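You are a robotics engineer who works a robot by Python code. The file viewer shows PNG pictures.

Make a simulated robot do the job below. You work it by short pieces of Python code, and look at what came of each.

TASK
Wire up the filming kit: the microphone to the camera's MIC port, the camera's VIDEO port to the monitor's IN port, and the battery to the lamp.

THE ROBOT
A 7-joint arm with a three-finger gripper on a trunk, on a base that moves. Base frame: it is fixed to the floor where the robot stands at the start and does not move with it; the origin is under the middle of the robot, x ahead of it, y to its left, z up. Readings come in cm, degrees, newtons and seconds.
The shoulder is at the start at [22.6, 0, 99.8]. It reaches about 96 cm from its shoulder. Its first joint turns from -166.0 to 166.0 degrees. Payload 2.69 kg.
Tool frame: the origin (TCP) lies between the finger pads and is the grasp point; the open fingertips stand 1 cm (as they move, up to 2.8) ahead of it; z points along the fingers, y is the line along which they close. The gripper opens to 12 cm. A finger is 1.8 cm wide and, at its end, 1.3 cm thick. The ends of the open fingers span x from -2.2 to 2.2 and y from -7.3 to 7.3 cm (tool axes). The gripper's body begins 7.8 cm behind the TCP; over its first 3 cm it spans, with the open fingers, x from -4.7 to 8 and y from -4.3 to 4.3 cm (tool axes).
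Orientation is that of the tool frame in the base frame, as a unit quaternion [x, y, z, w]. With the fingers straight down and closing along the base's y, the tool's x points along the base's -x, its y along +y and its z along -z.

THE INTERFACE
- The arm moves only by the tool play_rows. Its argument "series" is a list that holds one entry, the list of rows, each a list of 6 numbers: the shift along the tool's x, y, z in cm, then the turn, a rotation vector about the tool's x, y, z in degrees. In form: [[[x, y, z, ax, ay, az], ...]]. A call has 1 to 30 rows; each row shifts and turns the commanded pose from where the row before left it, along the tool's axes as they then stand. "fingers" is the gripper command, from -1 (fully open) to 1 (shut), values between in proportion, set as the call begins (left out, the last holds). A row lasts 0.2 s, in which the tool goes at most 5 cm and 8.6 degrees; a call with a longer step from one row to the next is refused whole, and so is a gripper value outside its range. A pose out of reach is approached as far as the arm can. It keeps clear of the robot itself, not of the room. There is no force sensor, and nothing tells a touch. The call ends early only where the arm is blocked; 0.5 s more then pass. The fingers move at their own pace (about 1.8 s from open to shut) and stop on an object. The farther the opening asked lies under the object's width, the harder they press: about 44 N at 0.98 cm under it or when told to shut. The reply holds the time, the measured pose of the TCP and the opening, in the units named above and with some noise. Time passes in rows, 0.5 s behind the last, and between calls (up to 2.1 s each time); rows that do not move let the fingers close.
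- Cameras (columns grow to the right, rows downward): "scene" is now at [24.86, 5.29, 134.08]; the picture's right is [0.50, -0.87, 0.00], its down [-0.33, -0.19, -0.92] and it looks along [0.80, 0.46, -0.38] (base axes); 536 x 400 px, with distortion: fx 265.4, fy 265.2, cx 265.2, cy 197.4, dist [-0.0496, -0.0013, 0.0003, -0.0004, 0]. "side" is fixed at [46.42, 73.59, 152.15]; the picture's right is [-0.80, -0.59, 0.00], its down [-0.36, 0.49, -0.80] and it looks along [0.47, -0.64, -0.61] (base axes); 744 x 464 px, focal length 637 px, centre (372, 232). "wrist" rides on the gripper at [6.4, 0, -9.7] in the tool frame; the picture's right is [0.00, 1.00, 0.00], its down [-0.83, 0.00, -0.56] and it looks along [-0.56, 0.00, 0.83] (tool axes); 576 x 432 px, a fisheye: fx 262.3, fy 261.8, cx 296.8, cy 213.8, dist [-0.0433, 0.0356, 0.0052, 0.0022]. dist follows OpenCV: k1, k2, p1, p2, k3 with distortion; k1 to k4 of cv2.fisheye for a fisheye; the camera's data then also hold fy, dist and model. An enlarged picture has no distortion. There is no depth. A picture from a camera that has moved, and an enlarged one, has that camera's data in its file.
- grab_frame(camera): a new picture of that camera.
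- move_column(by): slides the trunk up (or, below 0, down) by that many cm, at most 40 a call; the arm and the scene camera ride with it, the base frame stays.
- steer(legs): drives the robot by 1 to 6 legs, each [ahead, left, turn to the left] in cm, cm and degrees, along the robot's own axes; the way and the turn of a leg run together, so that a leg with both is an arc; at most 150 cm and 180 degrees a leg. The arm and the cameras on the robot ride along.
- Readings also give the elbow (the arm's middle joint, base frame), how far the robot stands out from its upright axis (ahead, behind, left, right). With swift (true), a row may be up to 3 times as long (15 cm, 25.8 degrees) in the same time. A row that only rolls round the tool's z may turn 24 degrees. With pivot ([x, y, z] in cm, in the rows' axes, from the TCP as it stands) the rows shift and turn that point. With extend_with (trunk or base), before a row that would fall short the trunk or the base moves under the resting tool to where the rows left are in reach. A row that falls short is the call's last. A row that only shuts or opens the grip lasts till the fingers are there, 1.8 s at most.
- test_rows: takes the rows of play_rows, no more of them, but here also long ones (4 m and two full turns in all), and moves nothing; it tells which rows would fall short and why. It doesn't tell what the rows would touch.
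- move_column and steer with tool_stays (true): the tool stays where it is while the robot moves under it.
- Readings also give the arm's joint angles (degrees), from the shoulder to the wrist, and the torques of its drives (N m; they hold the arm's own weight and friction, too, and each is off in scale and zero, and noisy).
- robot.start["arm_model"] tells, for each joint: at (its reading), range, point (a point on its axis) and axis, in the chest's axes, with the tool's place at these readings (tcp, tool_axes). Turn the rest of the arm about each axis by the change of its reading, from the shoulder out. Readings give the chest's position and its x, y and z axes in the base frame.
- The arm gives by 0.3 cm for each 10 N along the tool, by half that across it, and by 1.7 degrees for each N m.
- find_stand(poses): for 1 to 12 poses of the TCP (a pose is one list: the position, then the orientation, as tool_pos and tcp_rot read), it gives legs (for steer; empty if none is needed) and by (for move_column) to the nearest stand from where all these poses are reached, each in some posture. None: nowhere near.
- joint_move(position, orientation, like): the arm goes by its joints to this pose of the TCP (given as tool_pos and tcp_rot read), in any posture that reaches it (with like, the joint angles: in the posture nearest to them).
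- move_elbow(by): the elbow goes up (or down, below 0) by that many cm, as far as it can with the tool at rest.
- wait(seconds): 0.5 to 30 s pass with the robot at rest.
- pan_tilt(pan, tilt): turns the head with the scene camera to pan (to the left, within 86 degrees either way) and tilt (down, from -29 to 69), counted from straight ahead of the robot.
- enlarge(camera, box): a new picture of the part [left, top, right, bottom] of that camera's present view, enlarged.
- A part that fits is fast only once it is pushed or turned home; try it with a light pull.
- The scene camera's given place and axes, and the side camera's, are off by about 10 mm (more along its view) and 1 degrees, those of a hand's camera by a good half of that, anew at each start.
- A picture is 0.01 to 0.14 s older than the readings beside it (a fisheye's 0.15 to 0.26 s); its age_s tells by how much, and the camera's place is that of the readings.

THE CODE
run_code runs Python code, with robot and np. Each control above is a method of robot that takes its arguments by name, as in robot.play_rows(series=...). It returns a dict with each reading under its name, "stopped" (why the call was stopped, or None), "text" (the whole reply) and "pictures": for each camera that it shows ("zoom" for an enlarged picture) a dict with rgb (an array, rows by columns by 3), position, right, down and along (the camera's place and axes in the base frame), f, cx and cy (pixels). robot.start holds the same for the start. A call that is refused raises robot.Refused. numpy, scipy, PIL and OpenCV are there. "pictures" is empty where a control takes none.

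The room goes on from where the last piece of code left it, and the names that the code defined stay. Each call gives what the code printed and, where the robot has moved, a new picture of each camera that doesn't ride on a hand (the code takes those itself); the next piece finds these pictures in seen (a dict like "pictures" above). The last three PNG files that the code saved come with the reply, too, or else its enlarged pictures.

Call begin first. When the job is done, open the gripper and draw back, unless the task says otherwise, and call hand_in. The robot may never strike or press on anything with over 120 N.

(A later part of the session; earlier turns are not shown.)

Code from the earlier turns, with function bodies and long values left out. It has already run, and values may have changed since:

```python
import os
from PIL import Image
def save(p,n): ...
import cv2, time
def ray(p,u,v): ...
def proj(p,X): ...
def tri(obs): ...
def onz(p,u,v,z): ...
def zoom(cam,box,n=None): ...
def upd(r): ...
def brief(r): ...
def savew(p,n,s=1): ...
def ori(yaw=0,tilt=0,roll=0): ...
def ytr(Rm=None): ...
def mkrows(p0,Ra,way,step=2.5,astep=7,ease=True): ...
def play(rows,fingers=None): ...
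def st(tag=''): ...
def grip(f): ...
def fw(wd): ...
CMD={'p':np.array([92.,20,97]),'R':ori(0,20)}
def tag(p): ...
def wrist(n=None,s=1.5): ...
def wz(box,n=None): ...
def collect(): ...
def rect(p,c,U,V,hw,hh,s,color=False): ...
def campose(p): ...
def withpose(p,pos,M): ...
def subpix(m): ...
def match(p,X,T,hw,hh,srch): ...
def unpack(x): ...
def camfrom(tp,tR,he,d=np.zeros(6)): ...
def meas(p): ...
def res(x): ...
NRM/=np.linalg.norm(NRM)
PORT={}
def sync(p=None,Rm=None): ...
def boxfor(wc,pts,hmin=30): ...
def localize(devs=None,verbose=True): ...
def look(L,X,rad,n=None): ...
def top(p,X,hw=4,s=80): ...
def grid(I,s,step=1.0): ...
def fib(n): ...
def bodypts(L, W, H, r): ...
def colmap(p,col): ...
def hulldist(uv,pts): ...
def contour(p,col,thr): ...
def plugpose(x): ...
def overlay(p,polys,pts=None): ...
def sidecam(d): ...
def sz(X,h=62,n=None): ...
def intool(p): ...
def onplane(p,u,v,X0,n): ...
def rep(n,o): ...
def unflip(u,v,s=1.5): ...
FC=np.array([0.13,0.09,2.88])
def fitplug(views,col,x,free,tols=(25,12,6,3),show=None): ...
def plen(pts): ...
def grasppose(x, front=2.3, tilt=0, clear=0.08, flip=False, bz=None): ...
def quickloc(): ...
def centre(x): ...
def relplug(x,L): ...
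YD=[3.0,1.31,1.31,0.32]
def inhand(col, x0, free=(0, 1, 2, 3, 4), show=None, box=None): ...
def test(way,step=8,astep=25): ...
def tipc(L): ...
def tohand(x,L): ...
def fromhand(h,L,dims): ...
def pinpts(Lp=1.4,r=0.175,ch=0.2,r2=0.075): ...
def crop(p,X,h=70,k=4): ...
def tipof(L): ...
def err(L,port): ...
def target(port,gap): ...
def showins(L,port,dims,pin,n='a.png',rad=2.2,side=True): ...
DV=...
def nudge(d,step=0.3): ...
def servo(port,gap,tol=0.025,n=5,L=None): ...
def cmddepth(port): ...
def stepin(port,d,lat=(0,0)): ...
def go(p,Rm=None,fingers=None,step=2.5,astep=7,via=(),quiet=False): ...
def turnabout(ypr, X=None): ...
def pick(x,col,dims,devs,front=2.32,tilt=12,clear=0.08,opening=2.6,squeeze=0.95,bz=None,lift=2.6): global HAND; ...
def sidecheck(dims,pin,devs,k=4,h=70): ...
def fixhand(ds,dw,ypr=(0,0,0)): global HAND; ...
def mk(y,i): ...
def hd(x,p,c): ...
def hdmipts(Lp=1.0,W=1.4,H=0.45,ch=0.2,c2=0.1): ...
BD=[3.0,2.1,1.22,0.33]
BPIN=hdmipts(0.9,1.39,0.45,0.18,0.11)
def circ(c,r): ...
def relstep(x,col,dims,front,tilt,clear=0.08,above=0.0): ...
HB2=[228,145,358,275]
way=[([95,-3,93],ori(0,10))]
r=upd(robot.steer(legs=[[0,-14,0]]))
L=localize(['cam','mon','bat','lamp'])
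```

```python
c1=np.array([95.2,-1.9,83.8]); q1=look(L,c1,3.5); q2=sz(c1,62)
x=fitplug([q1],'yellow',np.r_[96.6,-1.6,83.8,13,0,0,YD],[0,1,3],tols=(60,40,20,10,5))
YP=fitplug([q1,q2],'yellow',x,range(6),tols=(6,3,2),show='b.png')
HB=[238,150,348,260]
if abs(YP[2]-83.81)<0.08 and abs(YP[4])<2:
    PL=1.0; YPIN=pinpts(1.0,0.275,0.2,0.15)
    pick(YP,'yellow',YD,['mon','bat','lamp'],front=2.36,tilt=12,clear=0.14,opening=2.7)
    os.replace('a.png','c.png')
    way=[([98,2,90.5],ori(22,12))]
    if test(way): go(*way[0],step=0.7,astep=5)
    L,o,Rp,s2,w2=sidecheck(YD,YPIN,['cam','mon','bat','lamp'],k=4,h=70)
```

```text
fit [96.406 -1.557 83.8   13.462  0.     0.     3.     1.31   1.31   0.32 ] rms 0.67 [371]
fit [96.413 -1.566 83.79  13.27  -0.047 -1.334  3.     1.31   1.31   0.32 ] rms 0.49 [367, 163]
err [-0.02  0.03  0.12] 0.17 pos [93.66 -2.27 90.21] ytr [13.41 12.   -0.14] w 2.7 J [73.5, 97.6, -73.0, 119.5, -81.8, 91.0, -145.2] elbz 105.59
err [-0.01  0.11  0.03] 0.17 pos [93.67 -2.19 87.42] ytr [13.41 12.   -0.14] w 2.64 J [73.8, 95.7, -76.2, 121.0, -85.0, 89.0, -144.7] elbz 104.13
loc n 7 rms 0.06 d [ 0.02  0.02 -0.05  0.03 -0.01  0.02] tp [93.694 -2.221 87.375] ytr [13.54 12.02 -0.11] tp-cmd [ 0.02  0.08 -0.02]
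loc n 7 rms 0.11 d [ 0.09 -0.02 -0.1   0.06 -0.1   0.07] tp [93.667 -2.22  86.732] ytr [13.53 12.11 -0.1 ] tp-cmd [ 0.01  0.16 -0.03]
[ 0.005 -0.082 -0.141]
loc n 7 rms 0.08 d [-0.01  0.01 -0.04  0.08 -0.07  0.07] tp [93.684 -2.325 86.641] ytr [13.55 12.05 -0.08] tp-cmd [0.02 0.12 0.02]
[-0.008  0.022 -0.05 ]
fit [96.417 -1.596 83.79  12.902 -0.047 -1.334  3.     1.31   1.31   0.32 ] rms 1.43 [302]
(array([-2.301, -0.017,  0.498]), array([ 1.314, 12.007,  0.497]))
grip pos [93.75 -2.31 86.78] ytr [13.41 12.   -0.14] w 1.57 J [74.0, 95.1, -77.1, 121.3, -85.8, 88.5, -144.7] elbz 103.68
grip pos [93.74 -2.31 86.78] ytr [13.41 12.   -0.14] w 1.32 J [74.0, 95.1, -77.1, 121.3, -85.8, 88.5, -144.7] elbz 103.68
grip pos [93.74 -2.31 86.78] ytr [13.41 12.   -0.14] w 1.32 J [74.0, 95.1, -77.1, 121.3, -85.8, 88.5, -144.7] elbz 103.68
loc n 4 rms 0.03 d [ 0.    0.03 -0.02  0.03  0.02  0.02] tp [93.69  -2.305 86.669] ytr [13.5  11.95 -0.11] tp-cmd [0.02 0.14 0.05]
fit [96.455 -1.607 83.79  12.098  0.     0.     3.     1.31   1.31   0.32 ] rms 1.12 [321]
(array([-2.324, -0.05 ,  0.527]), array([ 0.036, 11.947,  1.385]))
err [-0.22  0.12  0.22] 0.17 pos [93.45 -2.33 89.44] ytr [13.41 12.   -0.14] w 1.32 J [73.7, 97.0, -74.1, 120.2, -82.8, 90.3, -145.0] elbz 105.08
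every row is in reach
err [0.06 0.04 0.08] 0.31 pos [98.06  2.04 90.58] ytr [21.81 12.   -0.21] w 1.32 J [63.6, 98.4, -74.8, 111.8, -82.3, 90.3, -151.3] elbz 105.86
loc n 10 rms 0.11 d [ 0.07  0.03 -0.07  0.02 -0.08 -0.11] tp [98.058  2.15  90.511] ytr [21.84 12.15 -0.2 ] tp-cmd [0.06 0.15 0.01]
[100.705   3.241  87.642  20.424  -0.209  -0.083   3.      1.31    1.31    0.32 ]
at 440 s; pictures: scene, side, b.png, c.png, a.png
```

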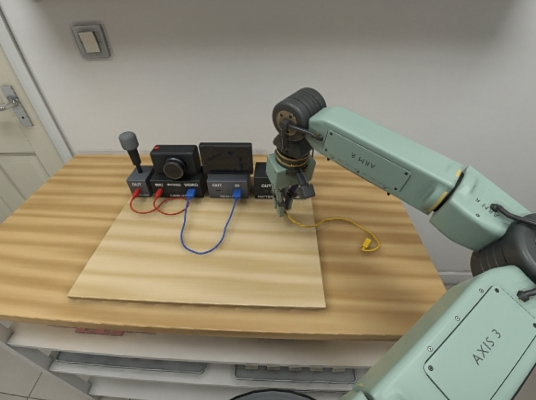

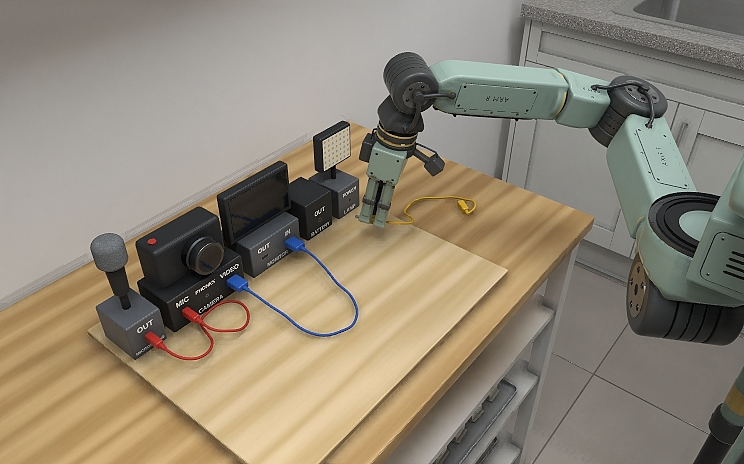

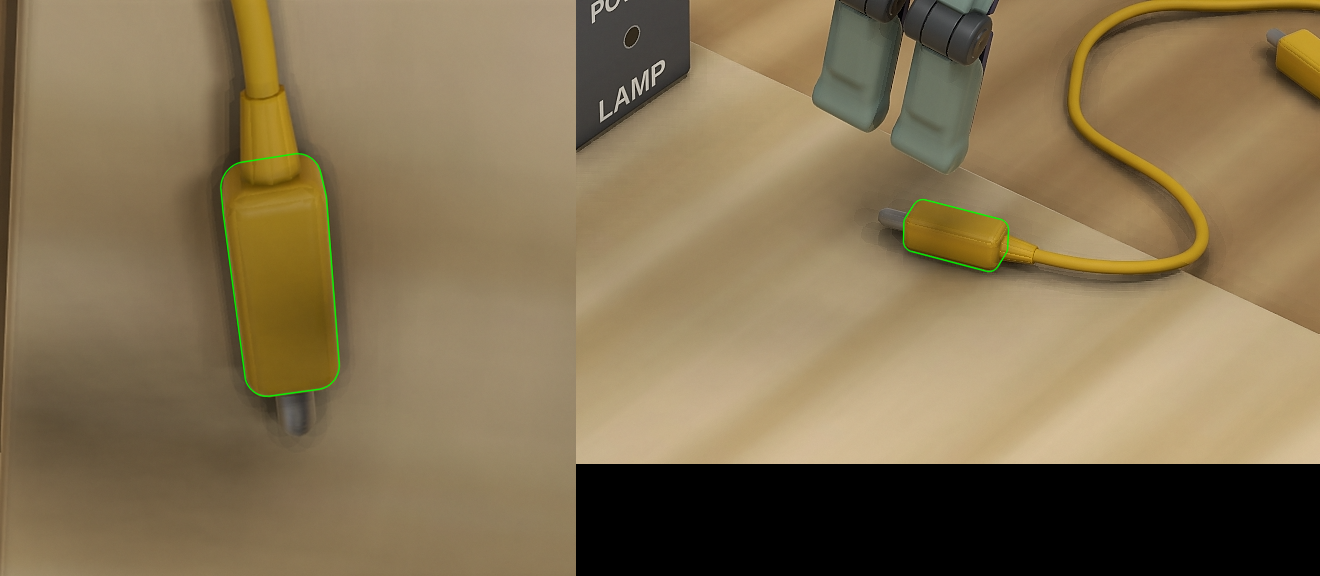

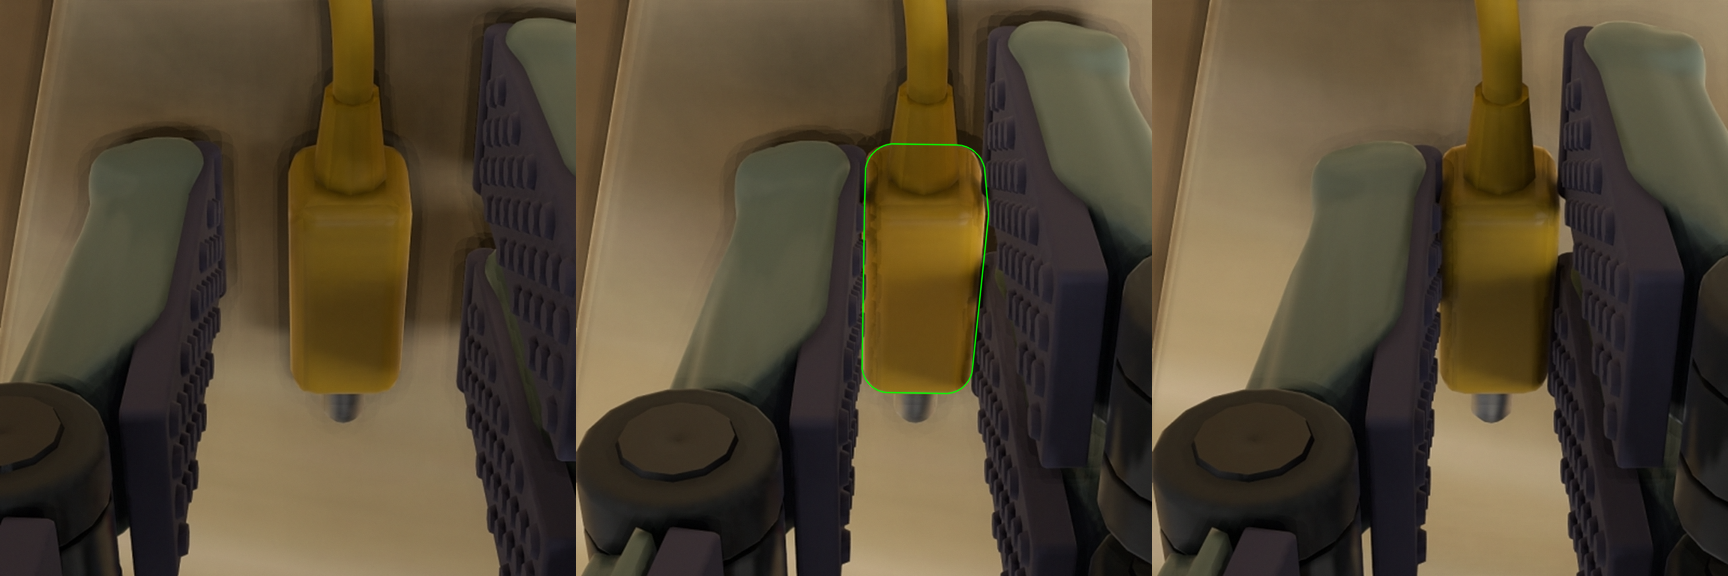

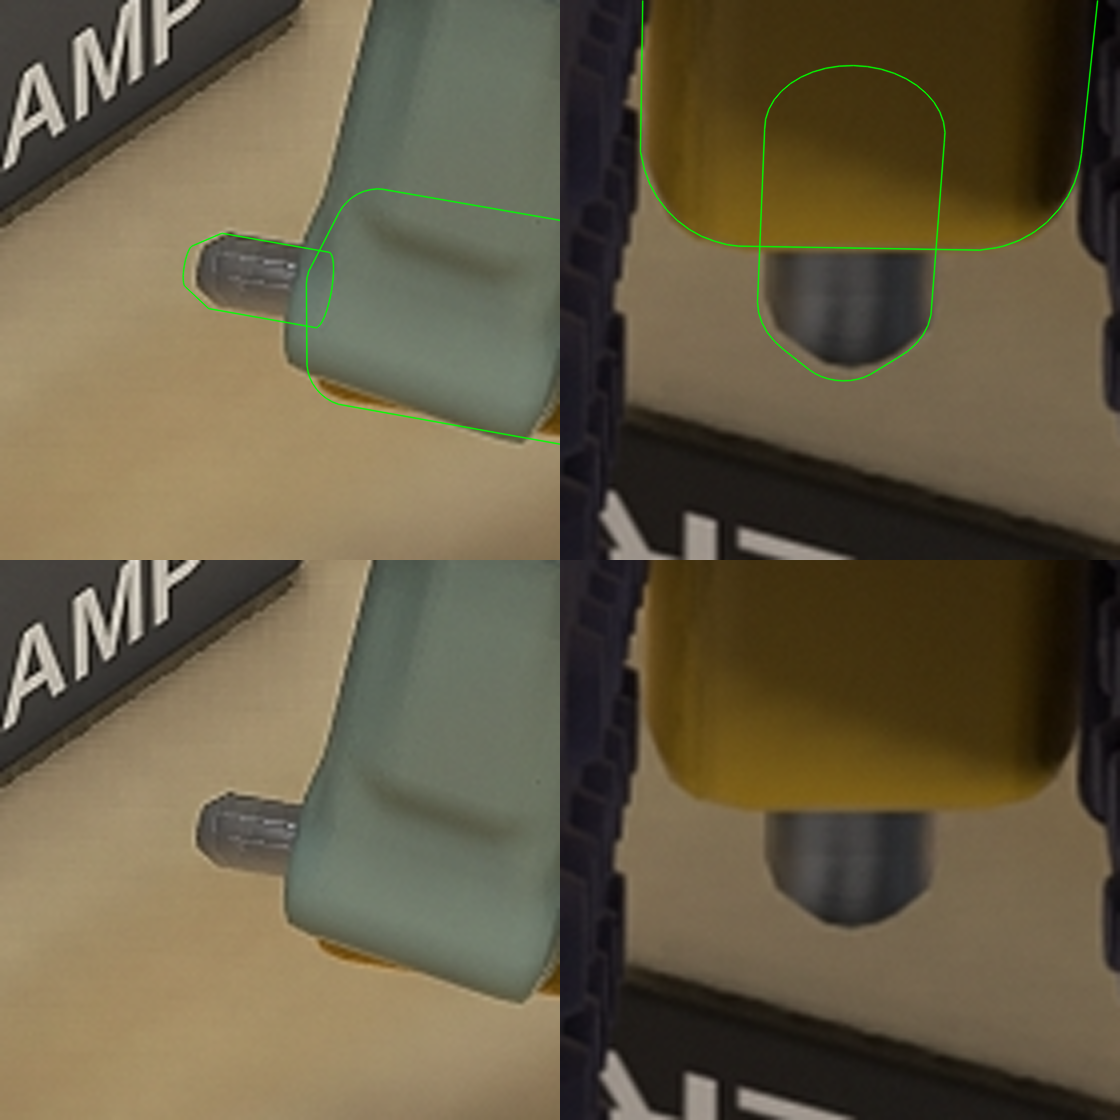

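```python
PL=0.93; YPIN=pinpts(0.93,0.27,0.18,0.15)
fixhand([2,0.5],[5,0],(1.3,0,0))
tp,tR=target('bat',1.5); print(tp,ytr(tR))
go(tp+[-2,0,0.5],tR,step=0.8,astep=5); go(tp,tR,step=0.5)
L=localize(DV['bat']); e,a=err(L,'bat'); print(e,a)
if np.abs(a[:2]).max()>0.35: turnabout(-a*[0.9,0.9,0])
L=servo('bat',0.3,tol=0.035,n=4); showins(L,'bat',YD,YPIN); wrist('b.png')
```

```text
shift [-0.019  0.016  0.013] [0.002, 0.002]
[101.901   6.539  89.02 ] [-2.208 11.945 -0.111]
err [-0.08  0.17  0.09] 0.50 pos [99.82  6.71 89.61] ytr [-2.05 12.41 -0.24] w 1.32 J [55.2, 102.3, -79.3, 110.1, -85.4, 89.4, -121.2] elbz 108.16
err [0.09 0.21 0.01] 0.45 pos [101.99   6.75  89.03] ytr [-1.93 12.29 -0.25] w 1.32 J [53.0, 101.9, -80.7, 106.2, -86.3, 88.9, -123.2] elbz 108.01
loc n 9 rms 0.16 d [-0.    0.03  0.05  0.01 -0.04 -0.11] tp [101.895   6.733  89.071] ytr [-1.94 12.4  -0.24] tp-cmd [-0.01  0.19  0.05]
[-1.491  0.204  0.081] [ 0.245 -0.459 -0.127]
  e [-0.322 -0.012 -0.008] a [-0.17  0.04 -0.1 ] n 8
at 446 s; pictures: scene, side, a.png, b.png
```

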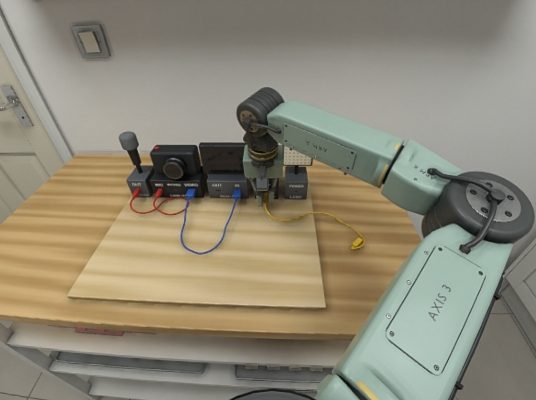

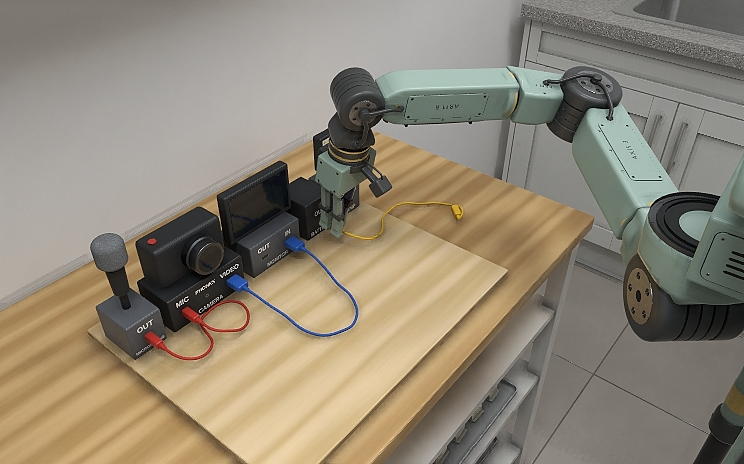

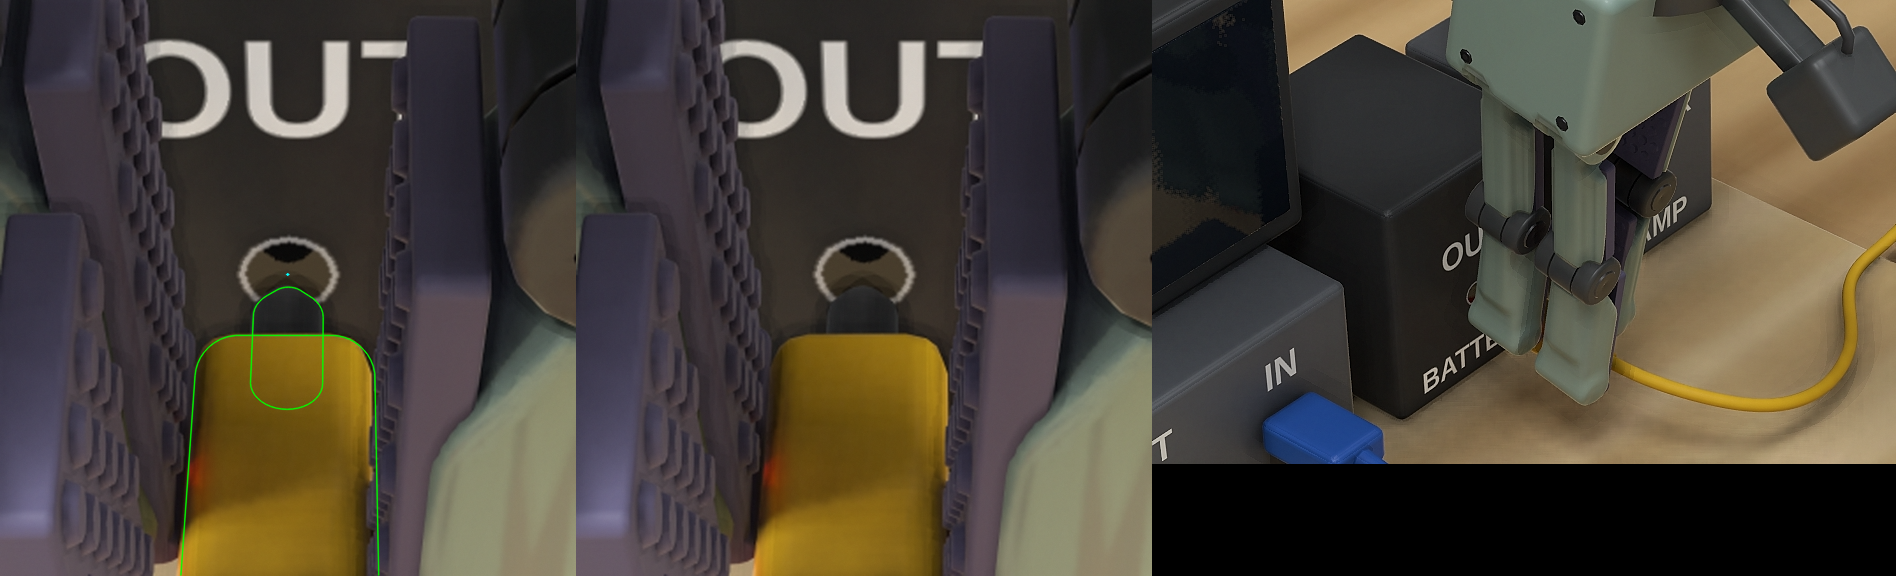

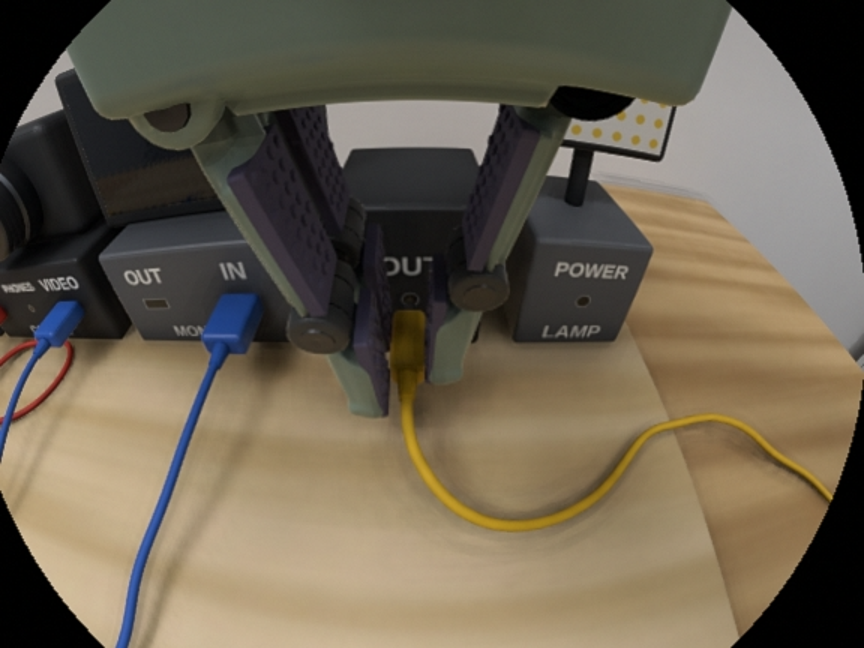

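```python
L=stepin('bat',0.2,(-0.01,0.0)); e,a=err(L,'bat'); L=stepin('bat',0.25,(-e[1]*.6-0.01,-e[2]*.6)); L=stepin('bat',0.2); showins(L,'bat',YD,YPIN)
```

```text
cmd [-0.08 -0.18 -0.05] e [-0.102 -0.014 -0.006] a [-0.17  0.09 -0.11] n 7 tq [-0.38, 16.9, 9.75, -2.82, -0.47, -0.16, 0.09] w 1.32
cmd [ 0.17 -0.18 -0.05] e [ 0.09  -0.013 -0.023] a [-0.19  0.16 -0.12] n 7 tq [-0.7, 17.59, 9.84, -2.86, -0.7, -0.34, 0.09] w 1.32
cmd [ 0.37 -0.18 -0.05] e [ 0.224 -0.011 -0.019] a [-0.19  0.44 -0.13] n 7 tq [-0.53, 18.04, 10.64, -3.31, -1.23, -0.72, 0.08] w 1.32
at 450 s; pictures: scene, side, a.png
```

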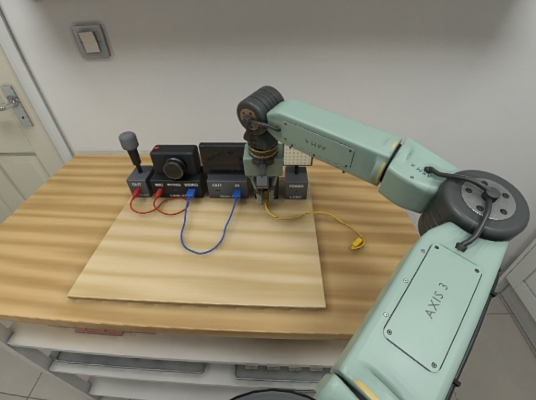

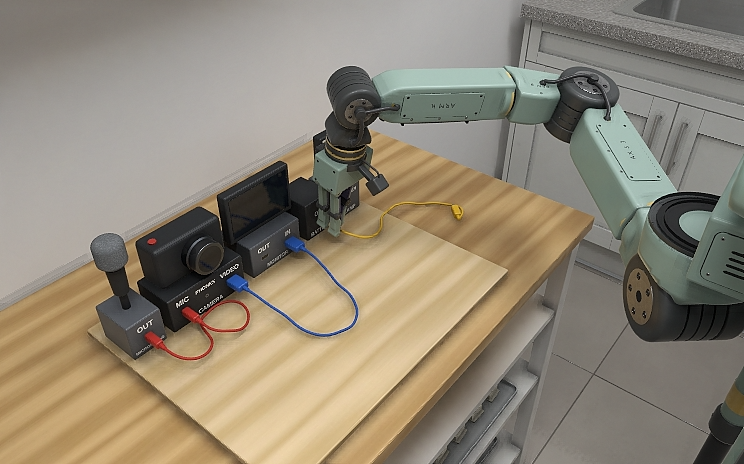

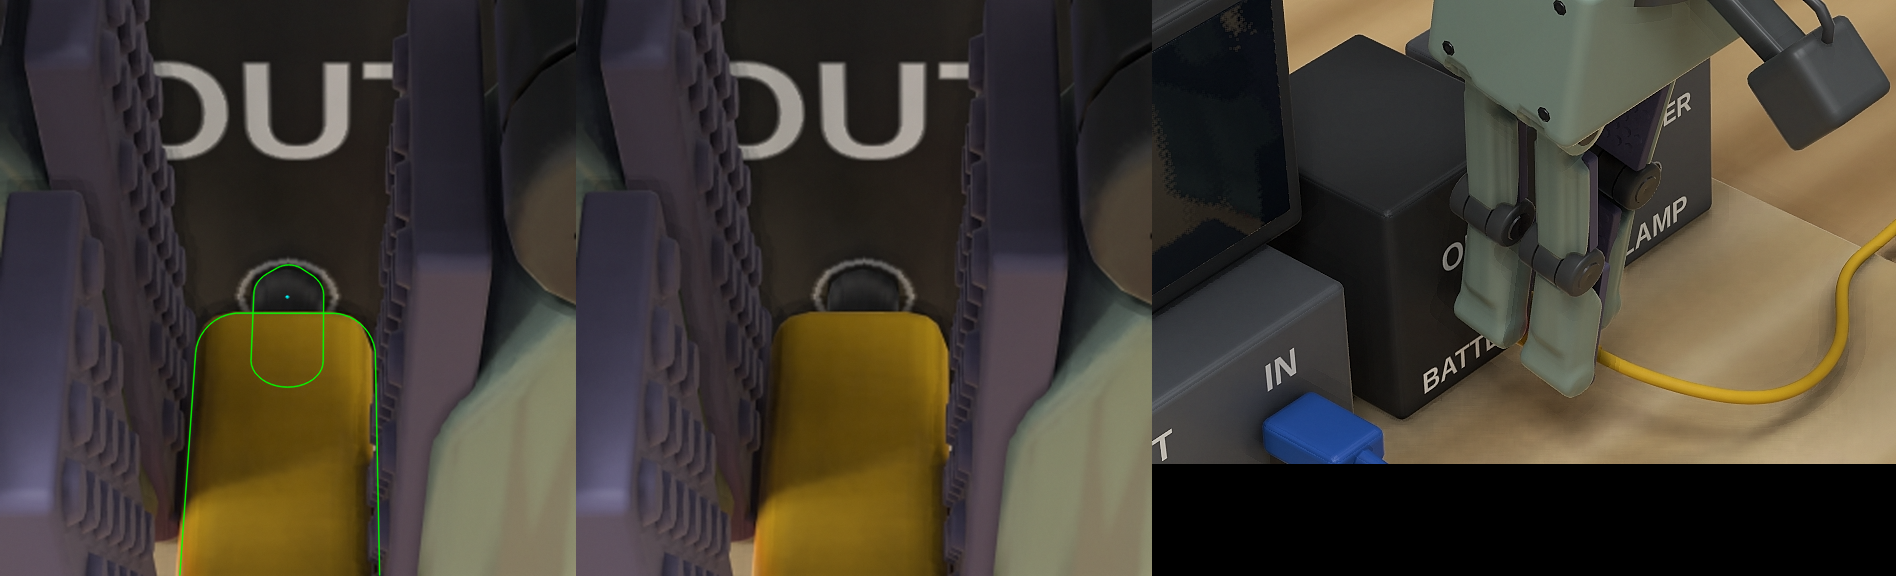

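```python
turnabout([0,-0.6,0])
for d in (0.2,0.2,0.2,0.15,0.15,0.12,0.1): L=stepin('bat',d)
showins(L,'bat',YD,YPIN)
```

```text
cmd [ 0.57 -0.18 -0.04] e [ 0.352 -0.013 -0.024] a [-0.08  0.04 -0.07] n 7 tq [-0.07, 17.9, 10.28, -4.16, -1.59, -0.92, 0.11] w 1.32
cmd [ 0.77 -0.18 -0.04] e [ 0.433 -0.01  -0.024] a [-0.12  0.19 -0.09] n 7 tq [-0.49, 18.37, 10.44, -4.23, -1.99, -1.3, 0.02] w 1.32
cmd [ 0.97 -0.18 -0.04] e [ 0.519 -0.013 -0.024] a [-0.15  0.38 -0.08] n 8 tq [-0.7, 18.13, 10.72, -4.83, -2.67, -1.71, 0.09] w 1.32
cmd [ 1.12 -0.18 -0.04] e [ 0.762 -0.013 -0.023] a [-0.15  0.33 -0.09] n 8 tq [-0.21, 18.65, 10.77, -4.68, -2.33, -1.56, 0.07] w 1.32
cmd [ 1.27 -0.18 -0.04] e [ 0.921 -0.015 -0.024] a [-0.13  0.31 -0.12] n 8 tq [-0.77, 18.19, 10.81, -4.81, -2.26, -1.62, 0.08] w 1.32
cmd [ 1.39 -0.18 -0.04] e [ 0.973 -0.013 -0.025] a [-0.09  0.37 -0.15] n 8 tq [-0.5, 18.32, 10.79, -4.82, -2.6, -1.87, 0.15] w 1.32
cmd [ 1.49 -0.18 -0.04] e [ 0.974 -0.014 -0.028] a [ 0.11  0.61 -0.1 ] n 8 tq [-0.23, 18.69, 10.91, -6.39, -3.59, -2.3, 0.14] w 1.32
at 458 s; pictures: scene, side, a.png
```

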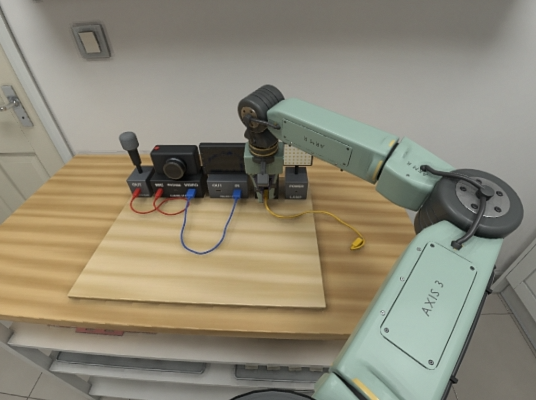

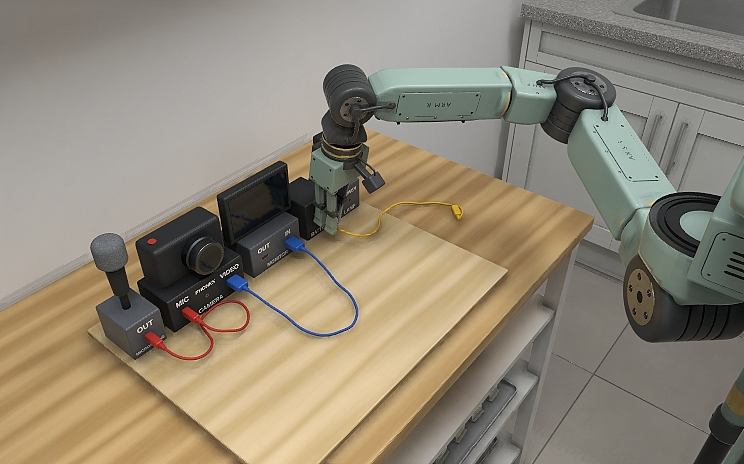

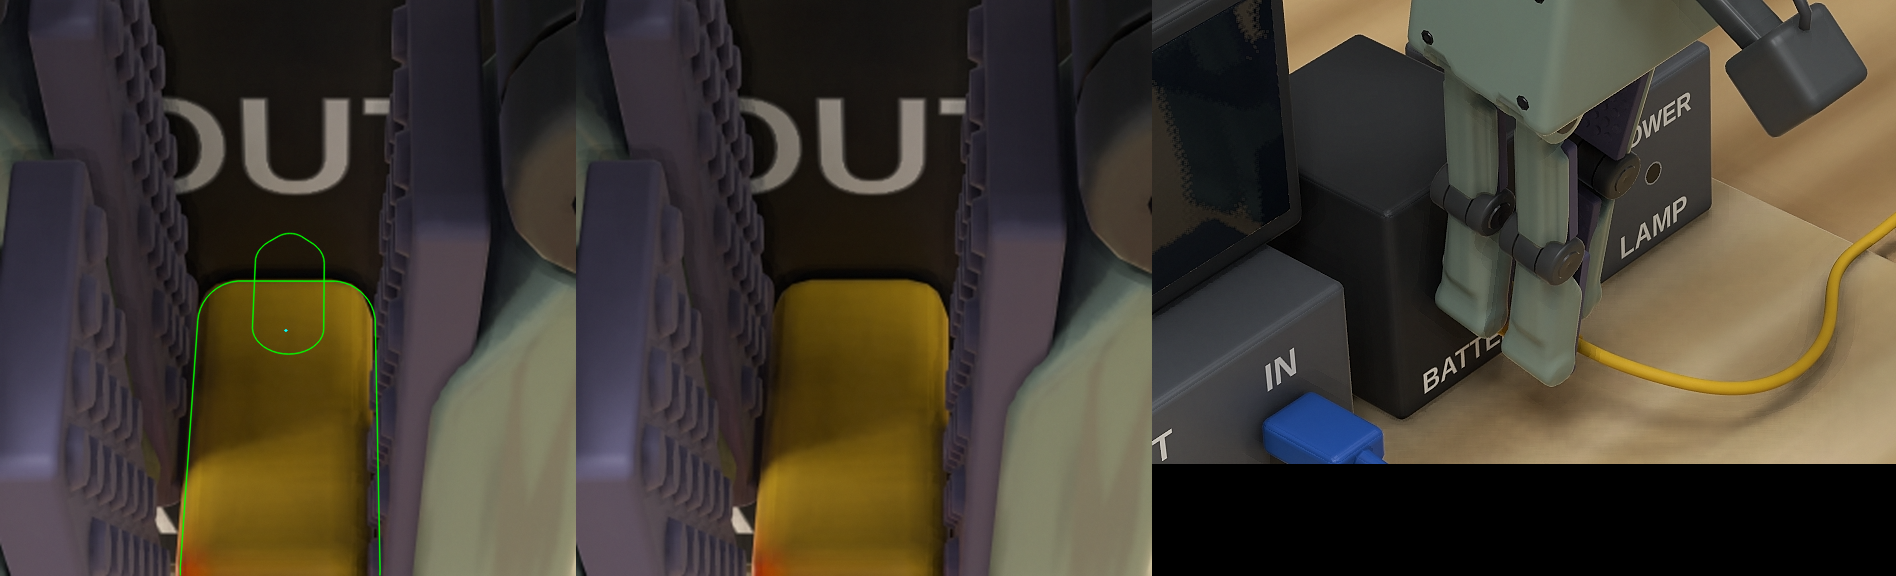

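```python
nudge([-0.25,0,0],0.12); turnabout([0,0.3,0])
L=stepin('bat',-0.2); L=stepin('bat',-0.2); L=stepin('bat',0.35); L=stepin('bat',-0.13)
grip(fw(2.6))
go(CMD['p']+[-1.0,0,1.5],step=0.5); go(CMD['p']+[-1.5,0,2.5],step=0.6)
way=[([92,-14,92],ori(0,12))]
if test(way): go(*way[0],step=1.2,fingers=fw(8))
s=sz(PORT['bat']-NRM*1.5,62,'b.png'); s=sz([91,-15,83],62,'c.png')
wrist('a.png')
```

```text
cmd [ 1.04 -0.18 -0.04] e [ 0.975 -0.015 -0.021] a [-0.01 -0.02  0.  ] n 8 tq [-0.29, 17.78, 9.74, -2.95, -0.51, -0.05, 0.08] w 1.32
cmd [ 0.84 -0.18 -0.04] e [ 0.977 -0.012 -0.02 ] a [ 0.15 -0.18  0.13] n 7 tq [0.59, 16.99, 9.22, -2.38, -0.34, 0.62, 0.14] w 1.32
cmd [ 1.19 -0.18 -0.04] e [ 0.977 -0.012 -0.025] a [ 0.11  0.29 -0.  ] n 8 tq [-0.25, 17.87, 9.76, -4.02, -1.62, -0.91, 0.11] w 1.32
cmd [ 1.06 -0.18 -0.04] e [ 0.974 -0.014 -0.024] a [ 0.05  0.18 -0.03] n 8 tq [-0.06, 18.2, 10.12, -3.46, -1.11, -0.53, 0.09] w 1.32
grip pos [104.42   6.38  89.14] ytr [-2.28 11.6  -0.23] w 2.6 J [50.4, 101.8, -81.8, 100.4, -86.4, 89.0, -126.3] elbz 107.58
err [-0.03  0.08  0.16] 0.23 pos [103.43   6.35  90.64] ytr [-2.3  11.71  0.01] w 2.6 J [51.4, 102.9, -80.2, 101.8, -85.0, 90.0, -125.6] elbz 108.39
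err [-0.07  0.12  0.11] 0.23 pos [101.89   6.39  93.09] ytr [-2.3  11.71  0.01] w 2.6 J [52.8, 104.7, -77.4, 103.4, -82.4, 91.9, -124.8] elbz 109.86
every row is in reach
err [-0.13  0.08  0.05] 0.29 pos [ 91.87 -13.92  92.05] ytr [-0.23 12.17  0.02] w 7.99 J [85.7, 97.3, -71.0, 115.1, -81.6, 93.5, -148.0] elbz 105.75
at 471 s; pictures: scene, side, b.png, c.png, a.png
```

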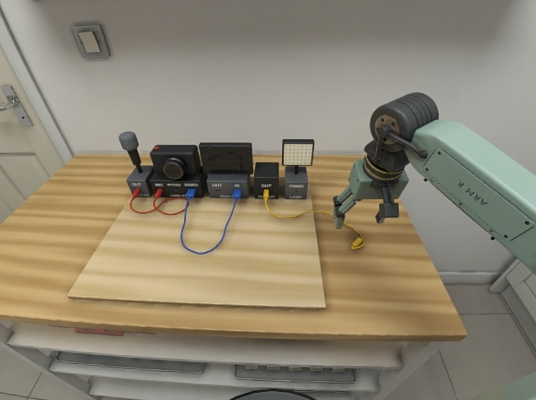

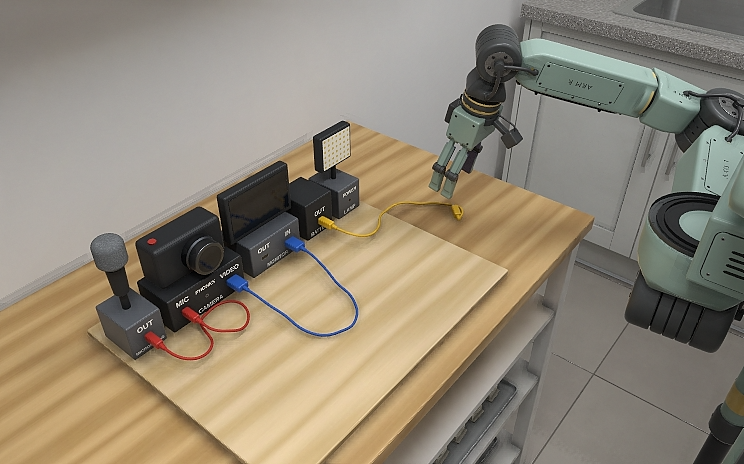

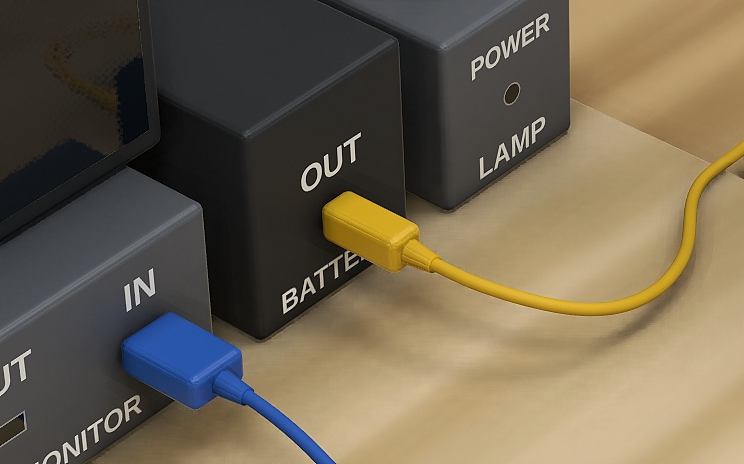

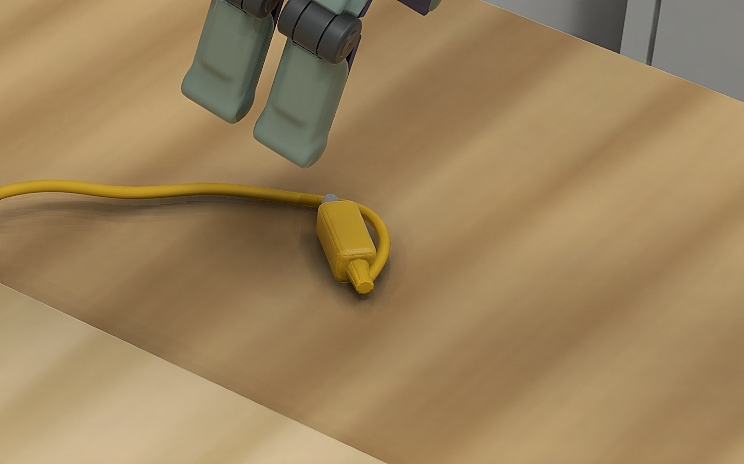

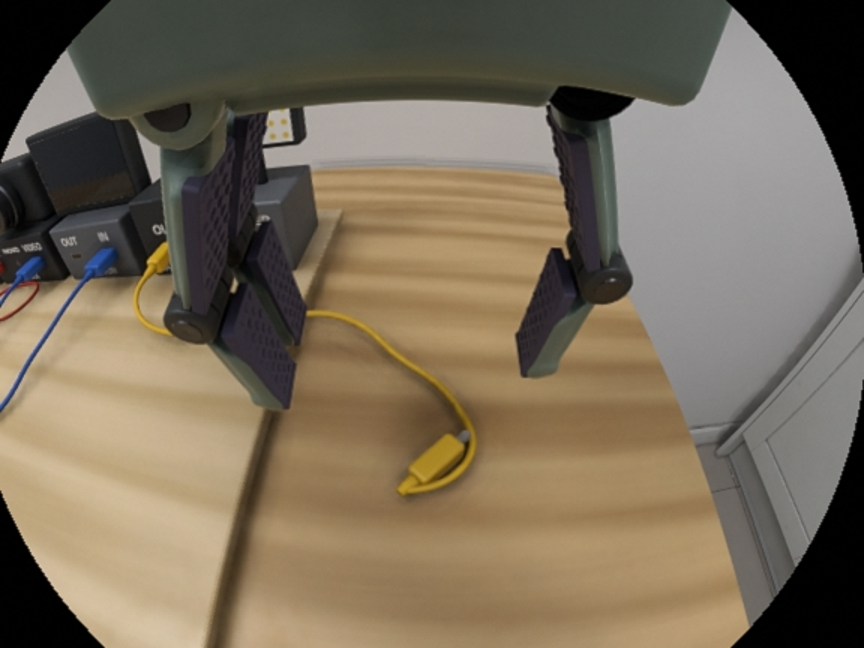

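```python
L=localize(['cam','mon','bat','lamp']); c1=onz(s,345,235,82.9); print(c1)
q1=look(L,c1,3.5); q2=s
tipX,e=tri([(q2,329,197),(L['w'],*unflip(465,436))]); srX,e2=tri([(q2,365,287),(L['w'],*unflip(402,491))]); print(tipX,e,srX,e2)
go([90,-17,90],ori(-50,10),step=1); L2=quickloc(); q3=look(L2,c1,3.5)
a=(tipX-srX)/np.linalg.norm(tipX-srX)
x=np.r_[tipX-a*0.93,np.degrees(np.arctan2(a[1],a[0])),0,0,YD]
YP=fitplug([q1,q2,q3],'yellow',x,[0,1,2,3],tols=(12,6,3,2),show='a.png'); savew(q3,'b.png')
```

```text
loc n 3 rms 0.04 d [-0.    0.04 -0.   -0.01  0.02 -0.02] tp [ 91.873 -13.775  92.053] ytr [-0.08 12.21 -0.01] tp-cmd [-0.13  0.22  0.05]
[ 91.67  -14.482  82.9  ]
[ 93.296 -16.525  82.414] [0.153, 0.153] [ 90.163 -13.32   82.198] [0.033, 0.033]
err [-0.1   0.22  0.15] 0.25 pos [ 89.9  -16.78  90.15] ytr [-50.25  10.01   0.01] w 7.99 J [86.9, 101.8, -76.2, 115.6, -83.3, 95.5, -99.3] elbz 107.8
fit [ 92.551 -15.722  82.633 -45.358   0.      0.      3.      1.31    1.31    0.32 ] rms 0.83 [140, 42, 68]
at 474 s; pictures: scene, side, a.png, b.png
```

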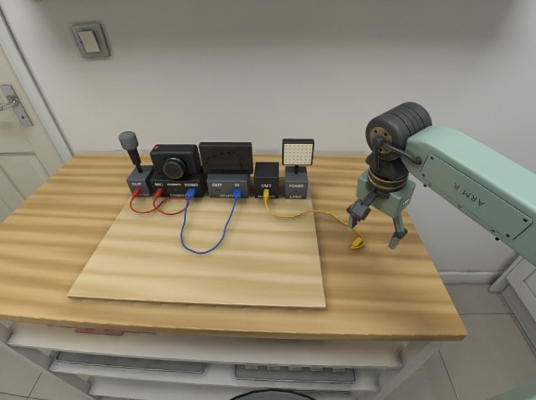

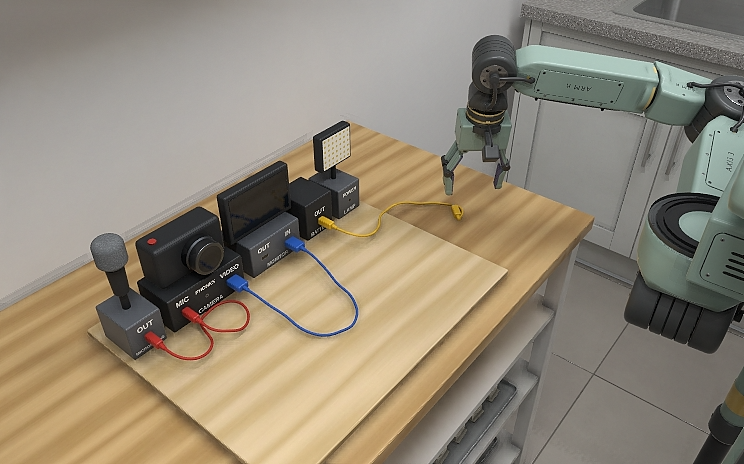

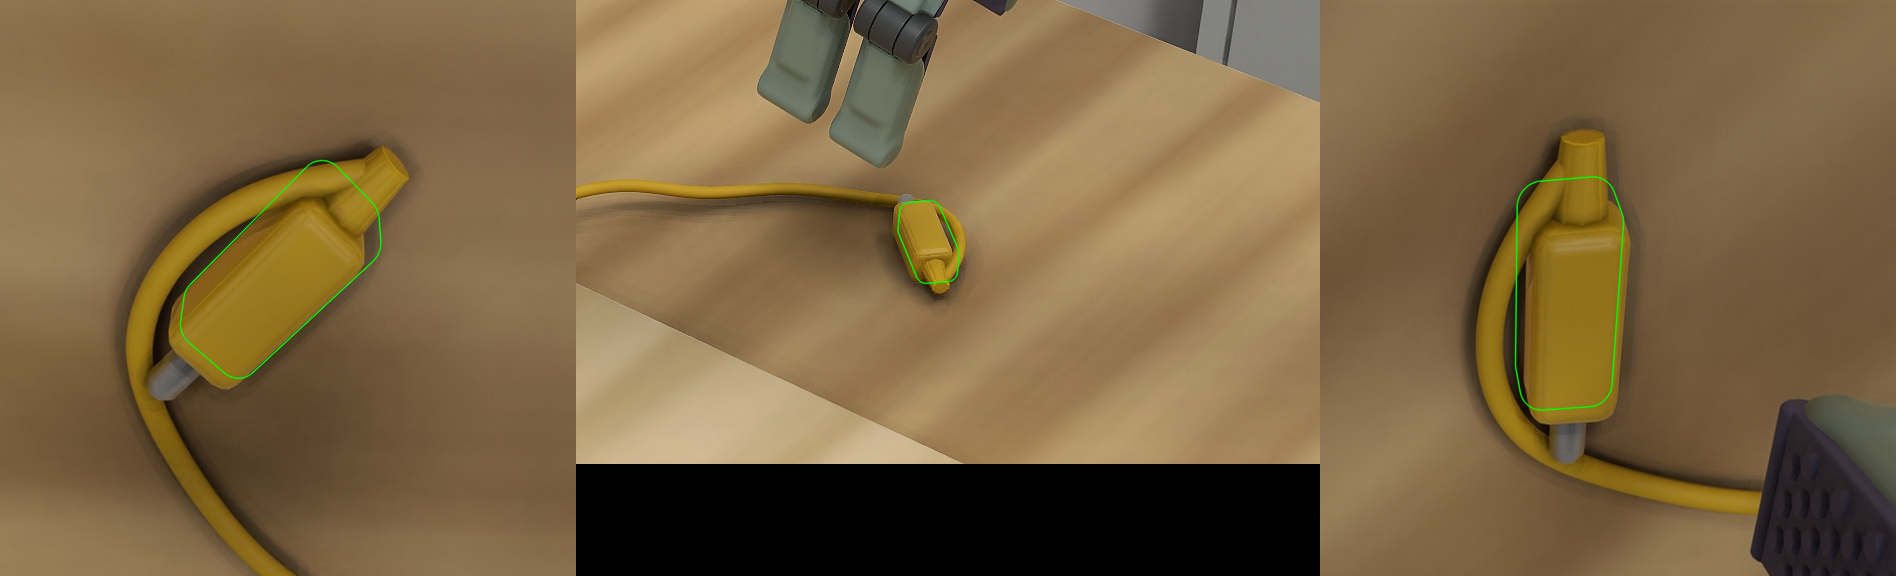

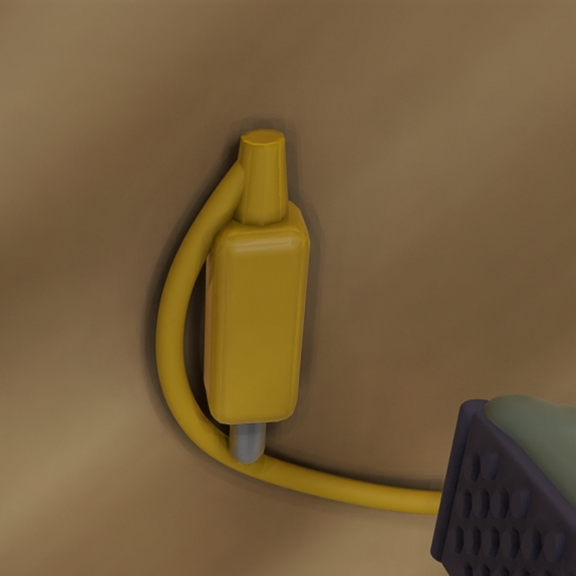

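```python
tipX,e=tri([(q1,158,390),(q2,329,198),(q3,247,452)]); srX,e2=tri([(q1,394,163),(q2,365,287),(q3,263,137)]); print(tipX,e,srX,e2,np.linalg.norm(tipX-srX))
for pts in [[(q1,213,210),(q2,382,255),(q3,193,243)],[(q1,150,290),(q2,378,222),(q3,171,345)]]:
    print(tri(pts))
a=(tipX-srX)/np.linalg.norm(tipX-srX)
YP=np.r_[srX+a*4.0,np.degrees(np.arctan2(a[1],a[0])),0,0,YD]; YP[2]=(tipX[2]+srX[2])/2; print(YP)
o,Rp=plugpose(YP)
ims=[overlay(p,[o+Rp.apply(bodypts(*YD)),o+Rp.apply(YPIN)]) for p in (q1,q2,q3)]
Image.fromarray(np.hstack([np.pad(i,((0,576-i.shape[0]),(0,0),(0,0))) for i in ims])).save('a.png')
```

```text
[ 93.443 -16.493  82.461] [0.032, 0.025, 0.051] [ 90.103 -13.07   82.404] [0.024, 0.032, 0.054] 4.782534664147776
(array([ 90.742, -15.193,  82.028]), [0.384, 0.103, 0.46])
(array([ 91.553, -16.248,  82.425]), [0.354, 0.08, 0.369])
[ 92.896 -15.933  82.433 -45.7     0.      0.      3.      1.31    1.31    0.32 ]
at 474 s; pictures: a.png
```

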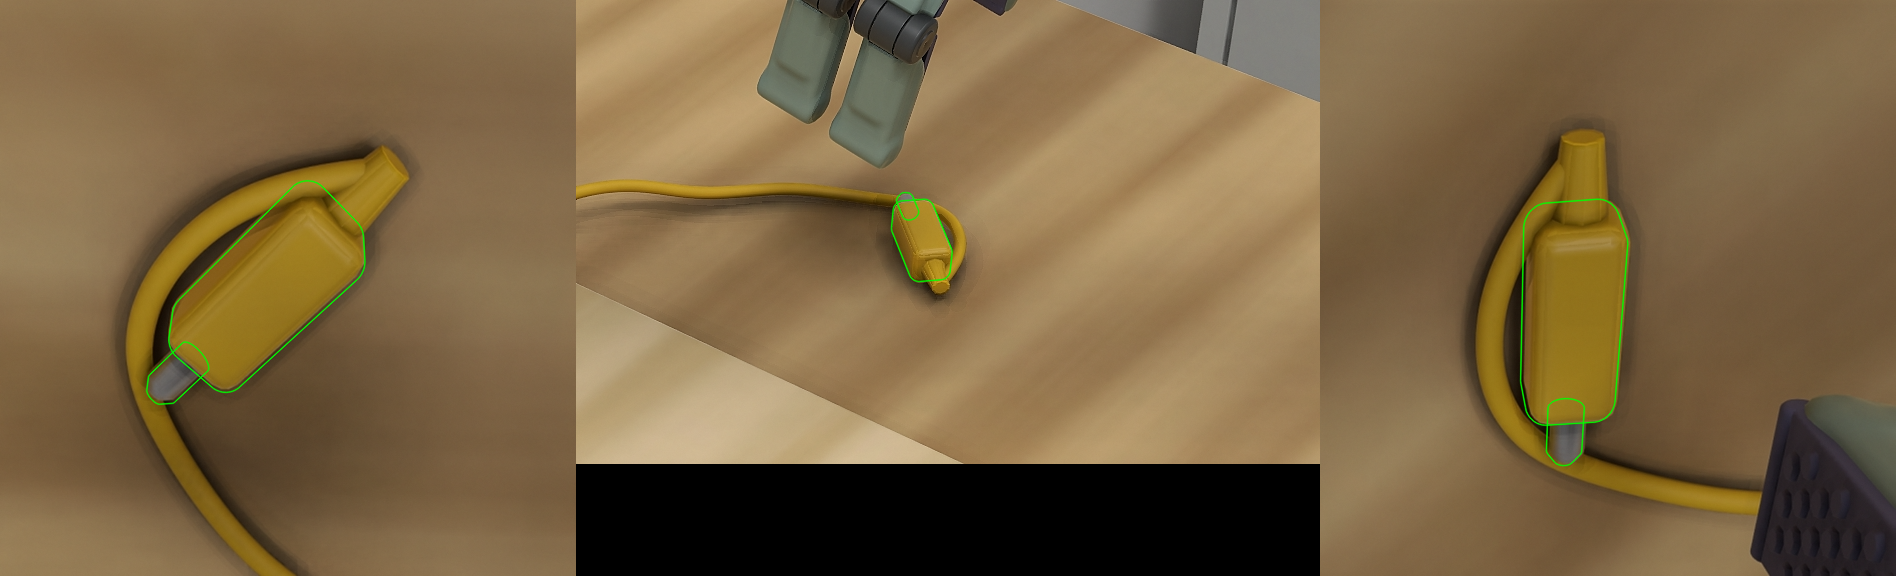

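```python
ims=[]
for p in (q1,q2):
    I=np.ascontiguousarray(np.asarray(p['rgb']).astype(np.uint8)).copy()
    if p is q2: p=crop(q2,centre(YP),72,4); I=p['rgb'].copy()
    for z,c in ((82.0,(255,0,0)),(82.3,(0,255,0)),(82.6,(0,0,255))):
        for uv in [(222,200),(197,238),(178,285),(170,340),(176,385),(197,425),(300,482)]:
            u,v=proj(p,onz(q3,*uv,z))[0]; cv2.circle(I,(int(u),int(v)),2,c,-1)
    ims.append(I)
Image.fromarray(np.hstack(ims)).save('a.png')
```

```text
at 474 s; pictures: a.png
```

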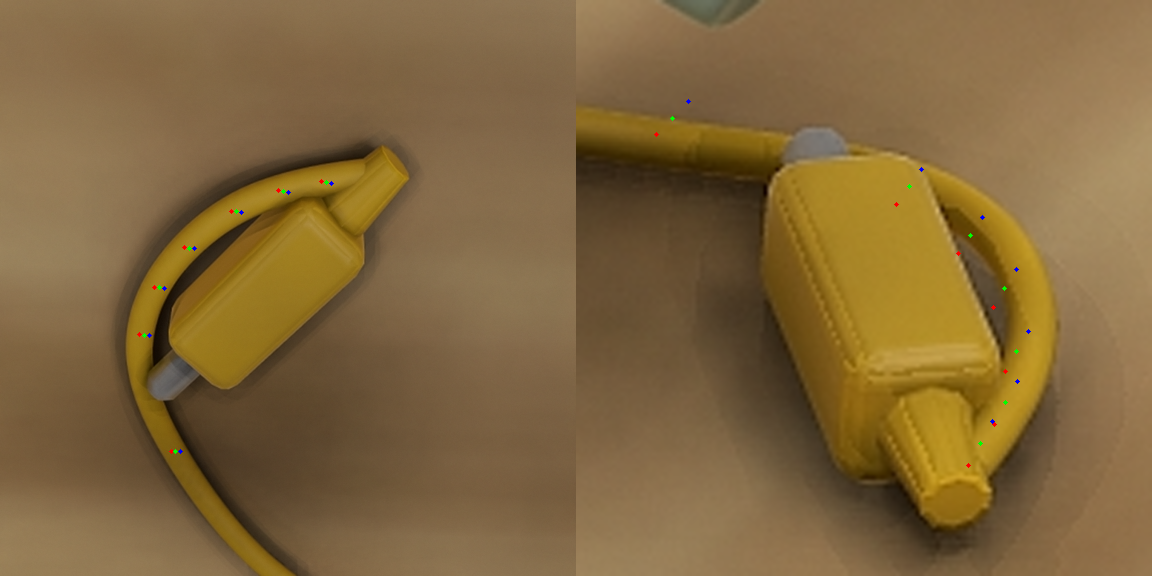

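```python
TZ=81.78
gp,gR=grasppose(YP,front=1.5,tilt=0,clear=0.3,bz=TZ); gp=gp+gR.apply([0,-0.18,0]); print(gp)
go(gp+[0,0,3.5],gR,step=1,fingers=fw(3.6)); go(gp+[0,0,1.2],gR,step=0.6)
L=quickloc(); d=gp+gR.apply(FC)-tipc(L); print(d); p=look(L,centre(YP),3.5); o,Rp=plugpose(YP)
i0=overlay(p,[o+Rp.apply(bodypts(*YD))])
go(CMD['p']+d,step=0.4); a=wz(HB2)
grip(fw(2.2)); grip(fw(1.15)); grip(fw(1.15)); b=wz(HB2); z0=CMD['p'][2]
Image.fromarray(np.hstack([i0,a['rgb'],b['rgb']]).astype(np.uint8)).save('a.png')
```

```text
[ 91.746 -15.141  84.96 ]
err [-0.11  0.09  0.18] 0.35 pos [ 91.64 -15.05  88.64] ytr [-45.64  -0.13   0.32] w 3.55 J [81.2, 99.2, -78.4, 107.6, -77.5, 97.9, -105.7] elbz 106.45
err [-0.04  0.14  0.15] 0.35 pos [ 91.71 -15.    86.31] ytr [-45.64  -0.13   0.32] w 3.55 J [81.4, 97.6, -80.5, 108.7, -79.6, 96.2, -105.5] elbz 105.08
[ 0.046 -0.11  -1.336]
err [-0.02  0.15  0.25] 0.35 pos [ 91.77 -15.1   85.07] ytr [-45.64  -0.13   0.32] w 3.55 J [81.6, 96.7, -81.7, 109.1, -80.9, 95.2, -105.5] elbz 104.86
grip pos [ 91.77 -15.1   85.06] ytr [-45.64  -0.13   0.32] w 2.15 J [81.6, 96.7, -81.7, 109.1, -80.9, 95.2, -105.5] elbz 104.86
grip pos [ 91.77 -15.1   85.06] ytr [-45.65   0.08   0.41] w 1.49 J [81.6, 96.7, -81.7, 109.1, -80.9, 95.2, -105.5] elbz 104.86
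grip pos [ 91.77 -15.09  85.05] ytr [-45.65   0.08   0.41] w 1.49 J [81.6, 96.7, -81.7, 109.1, -80.9, 95.2, -105.5] elbz 104.86
at 480 s; pictures: scene, side, a.png
```

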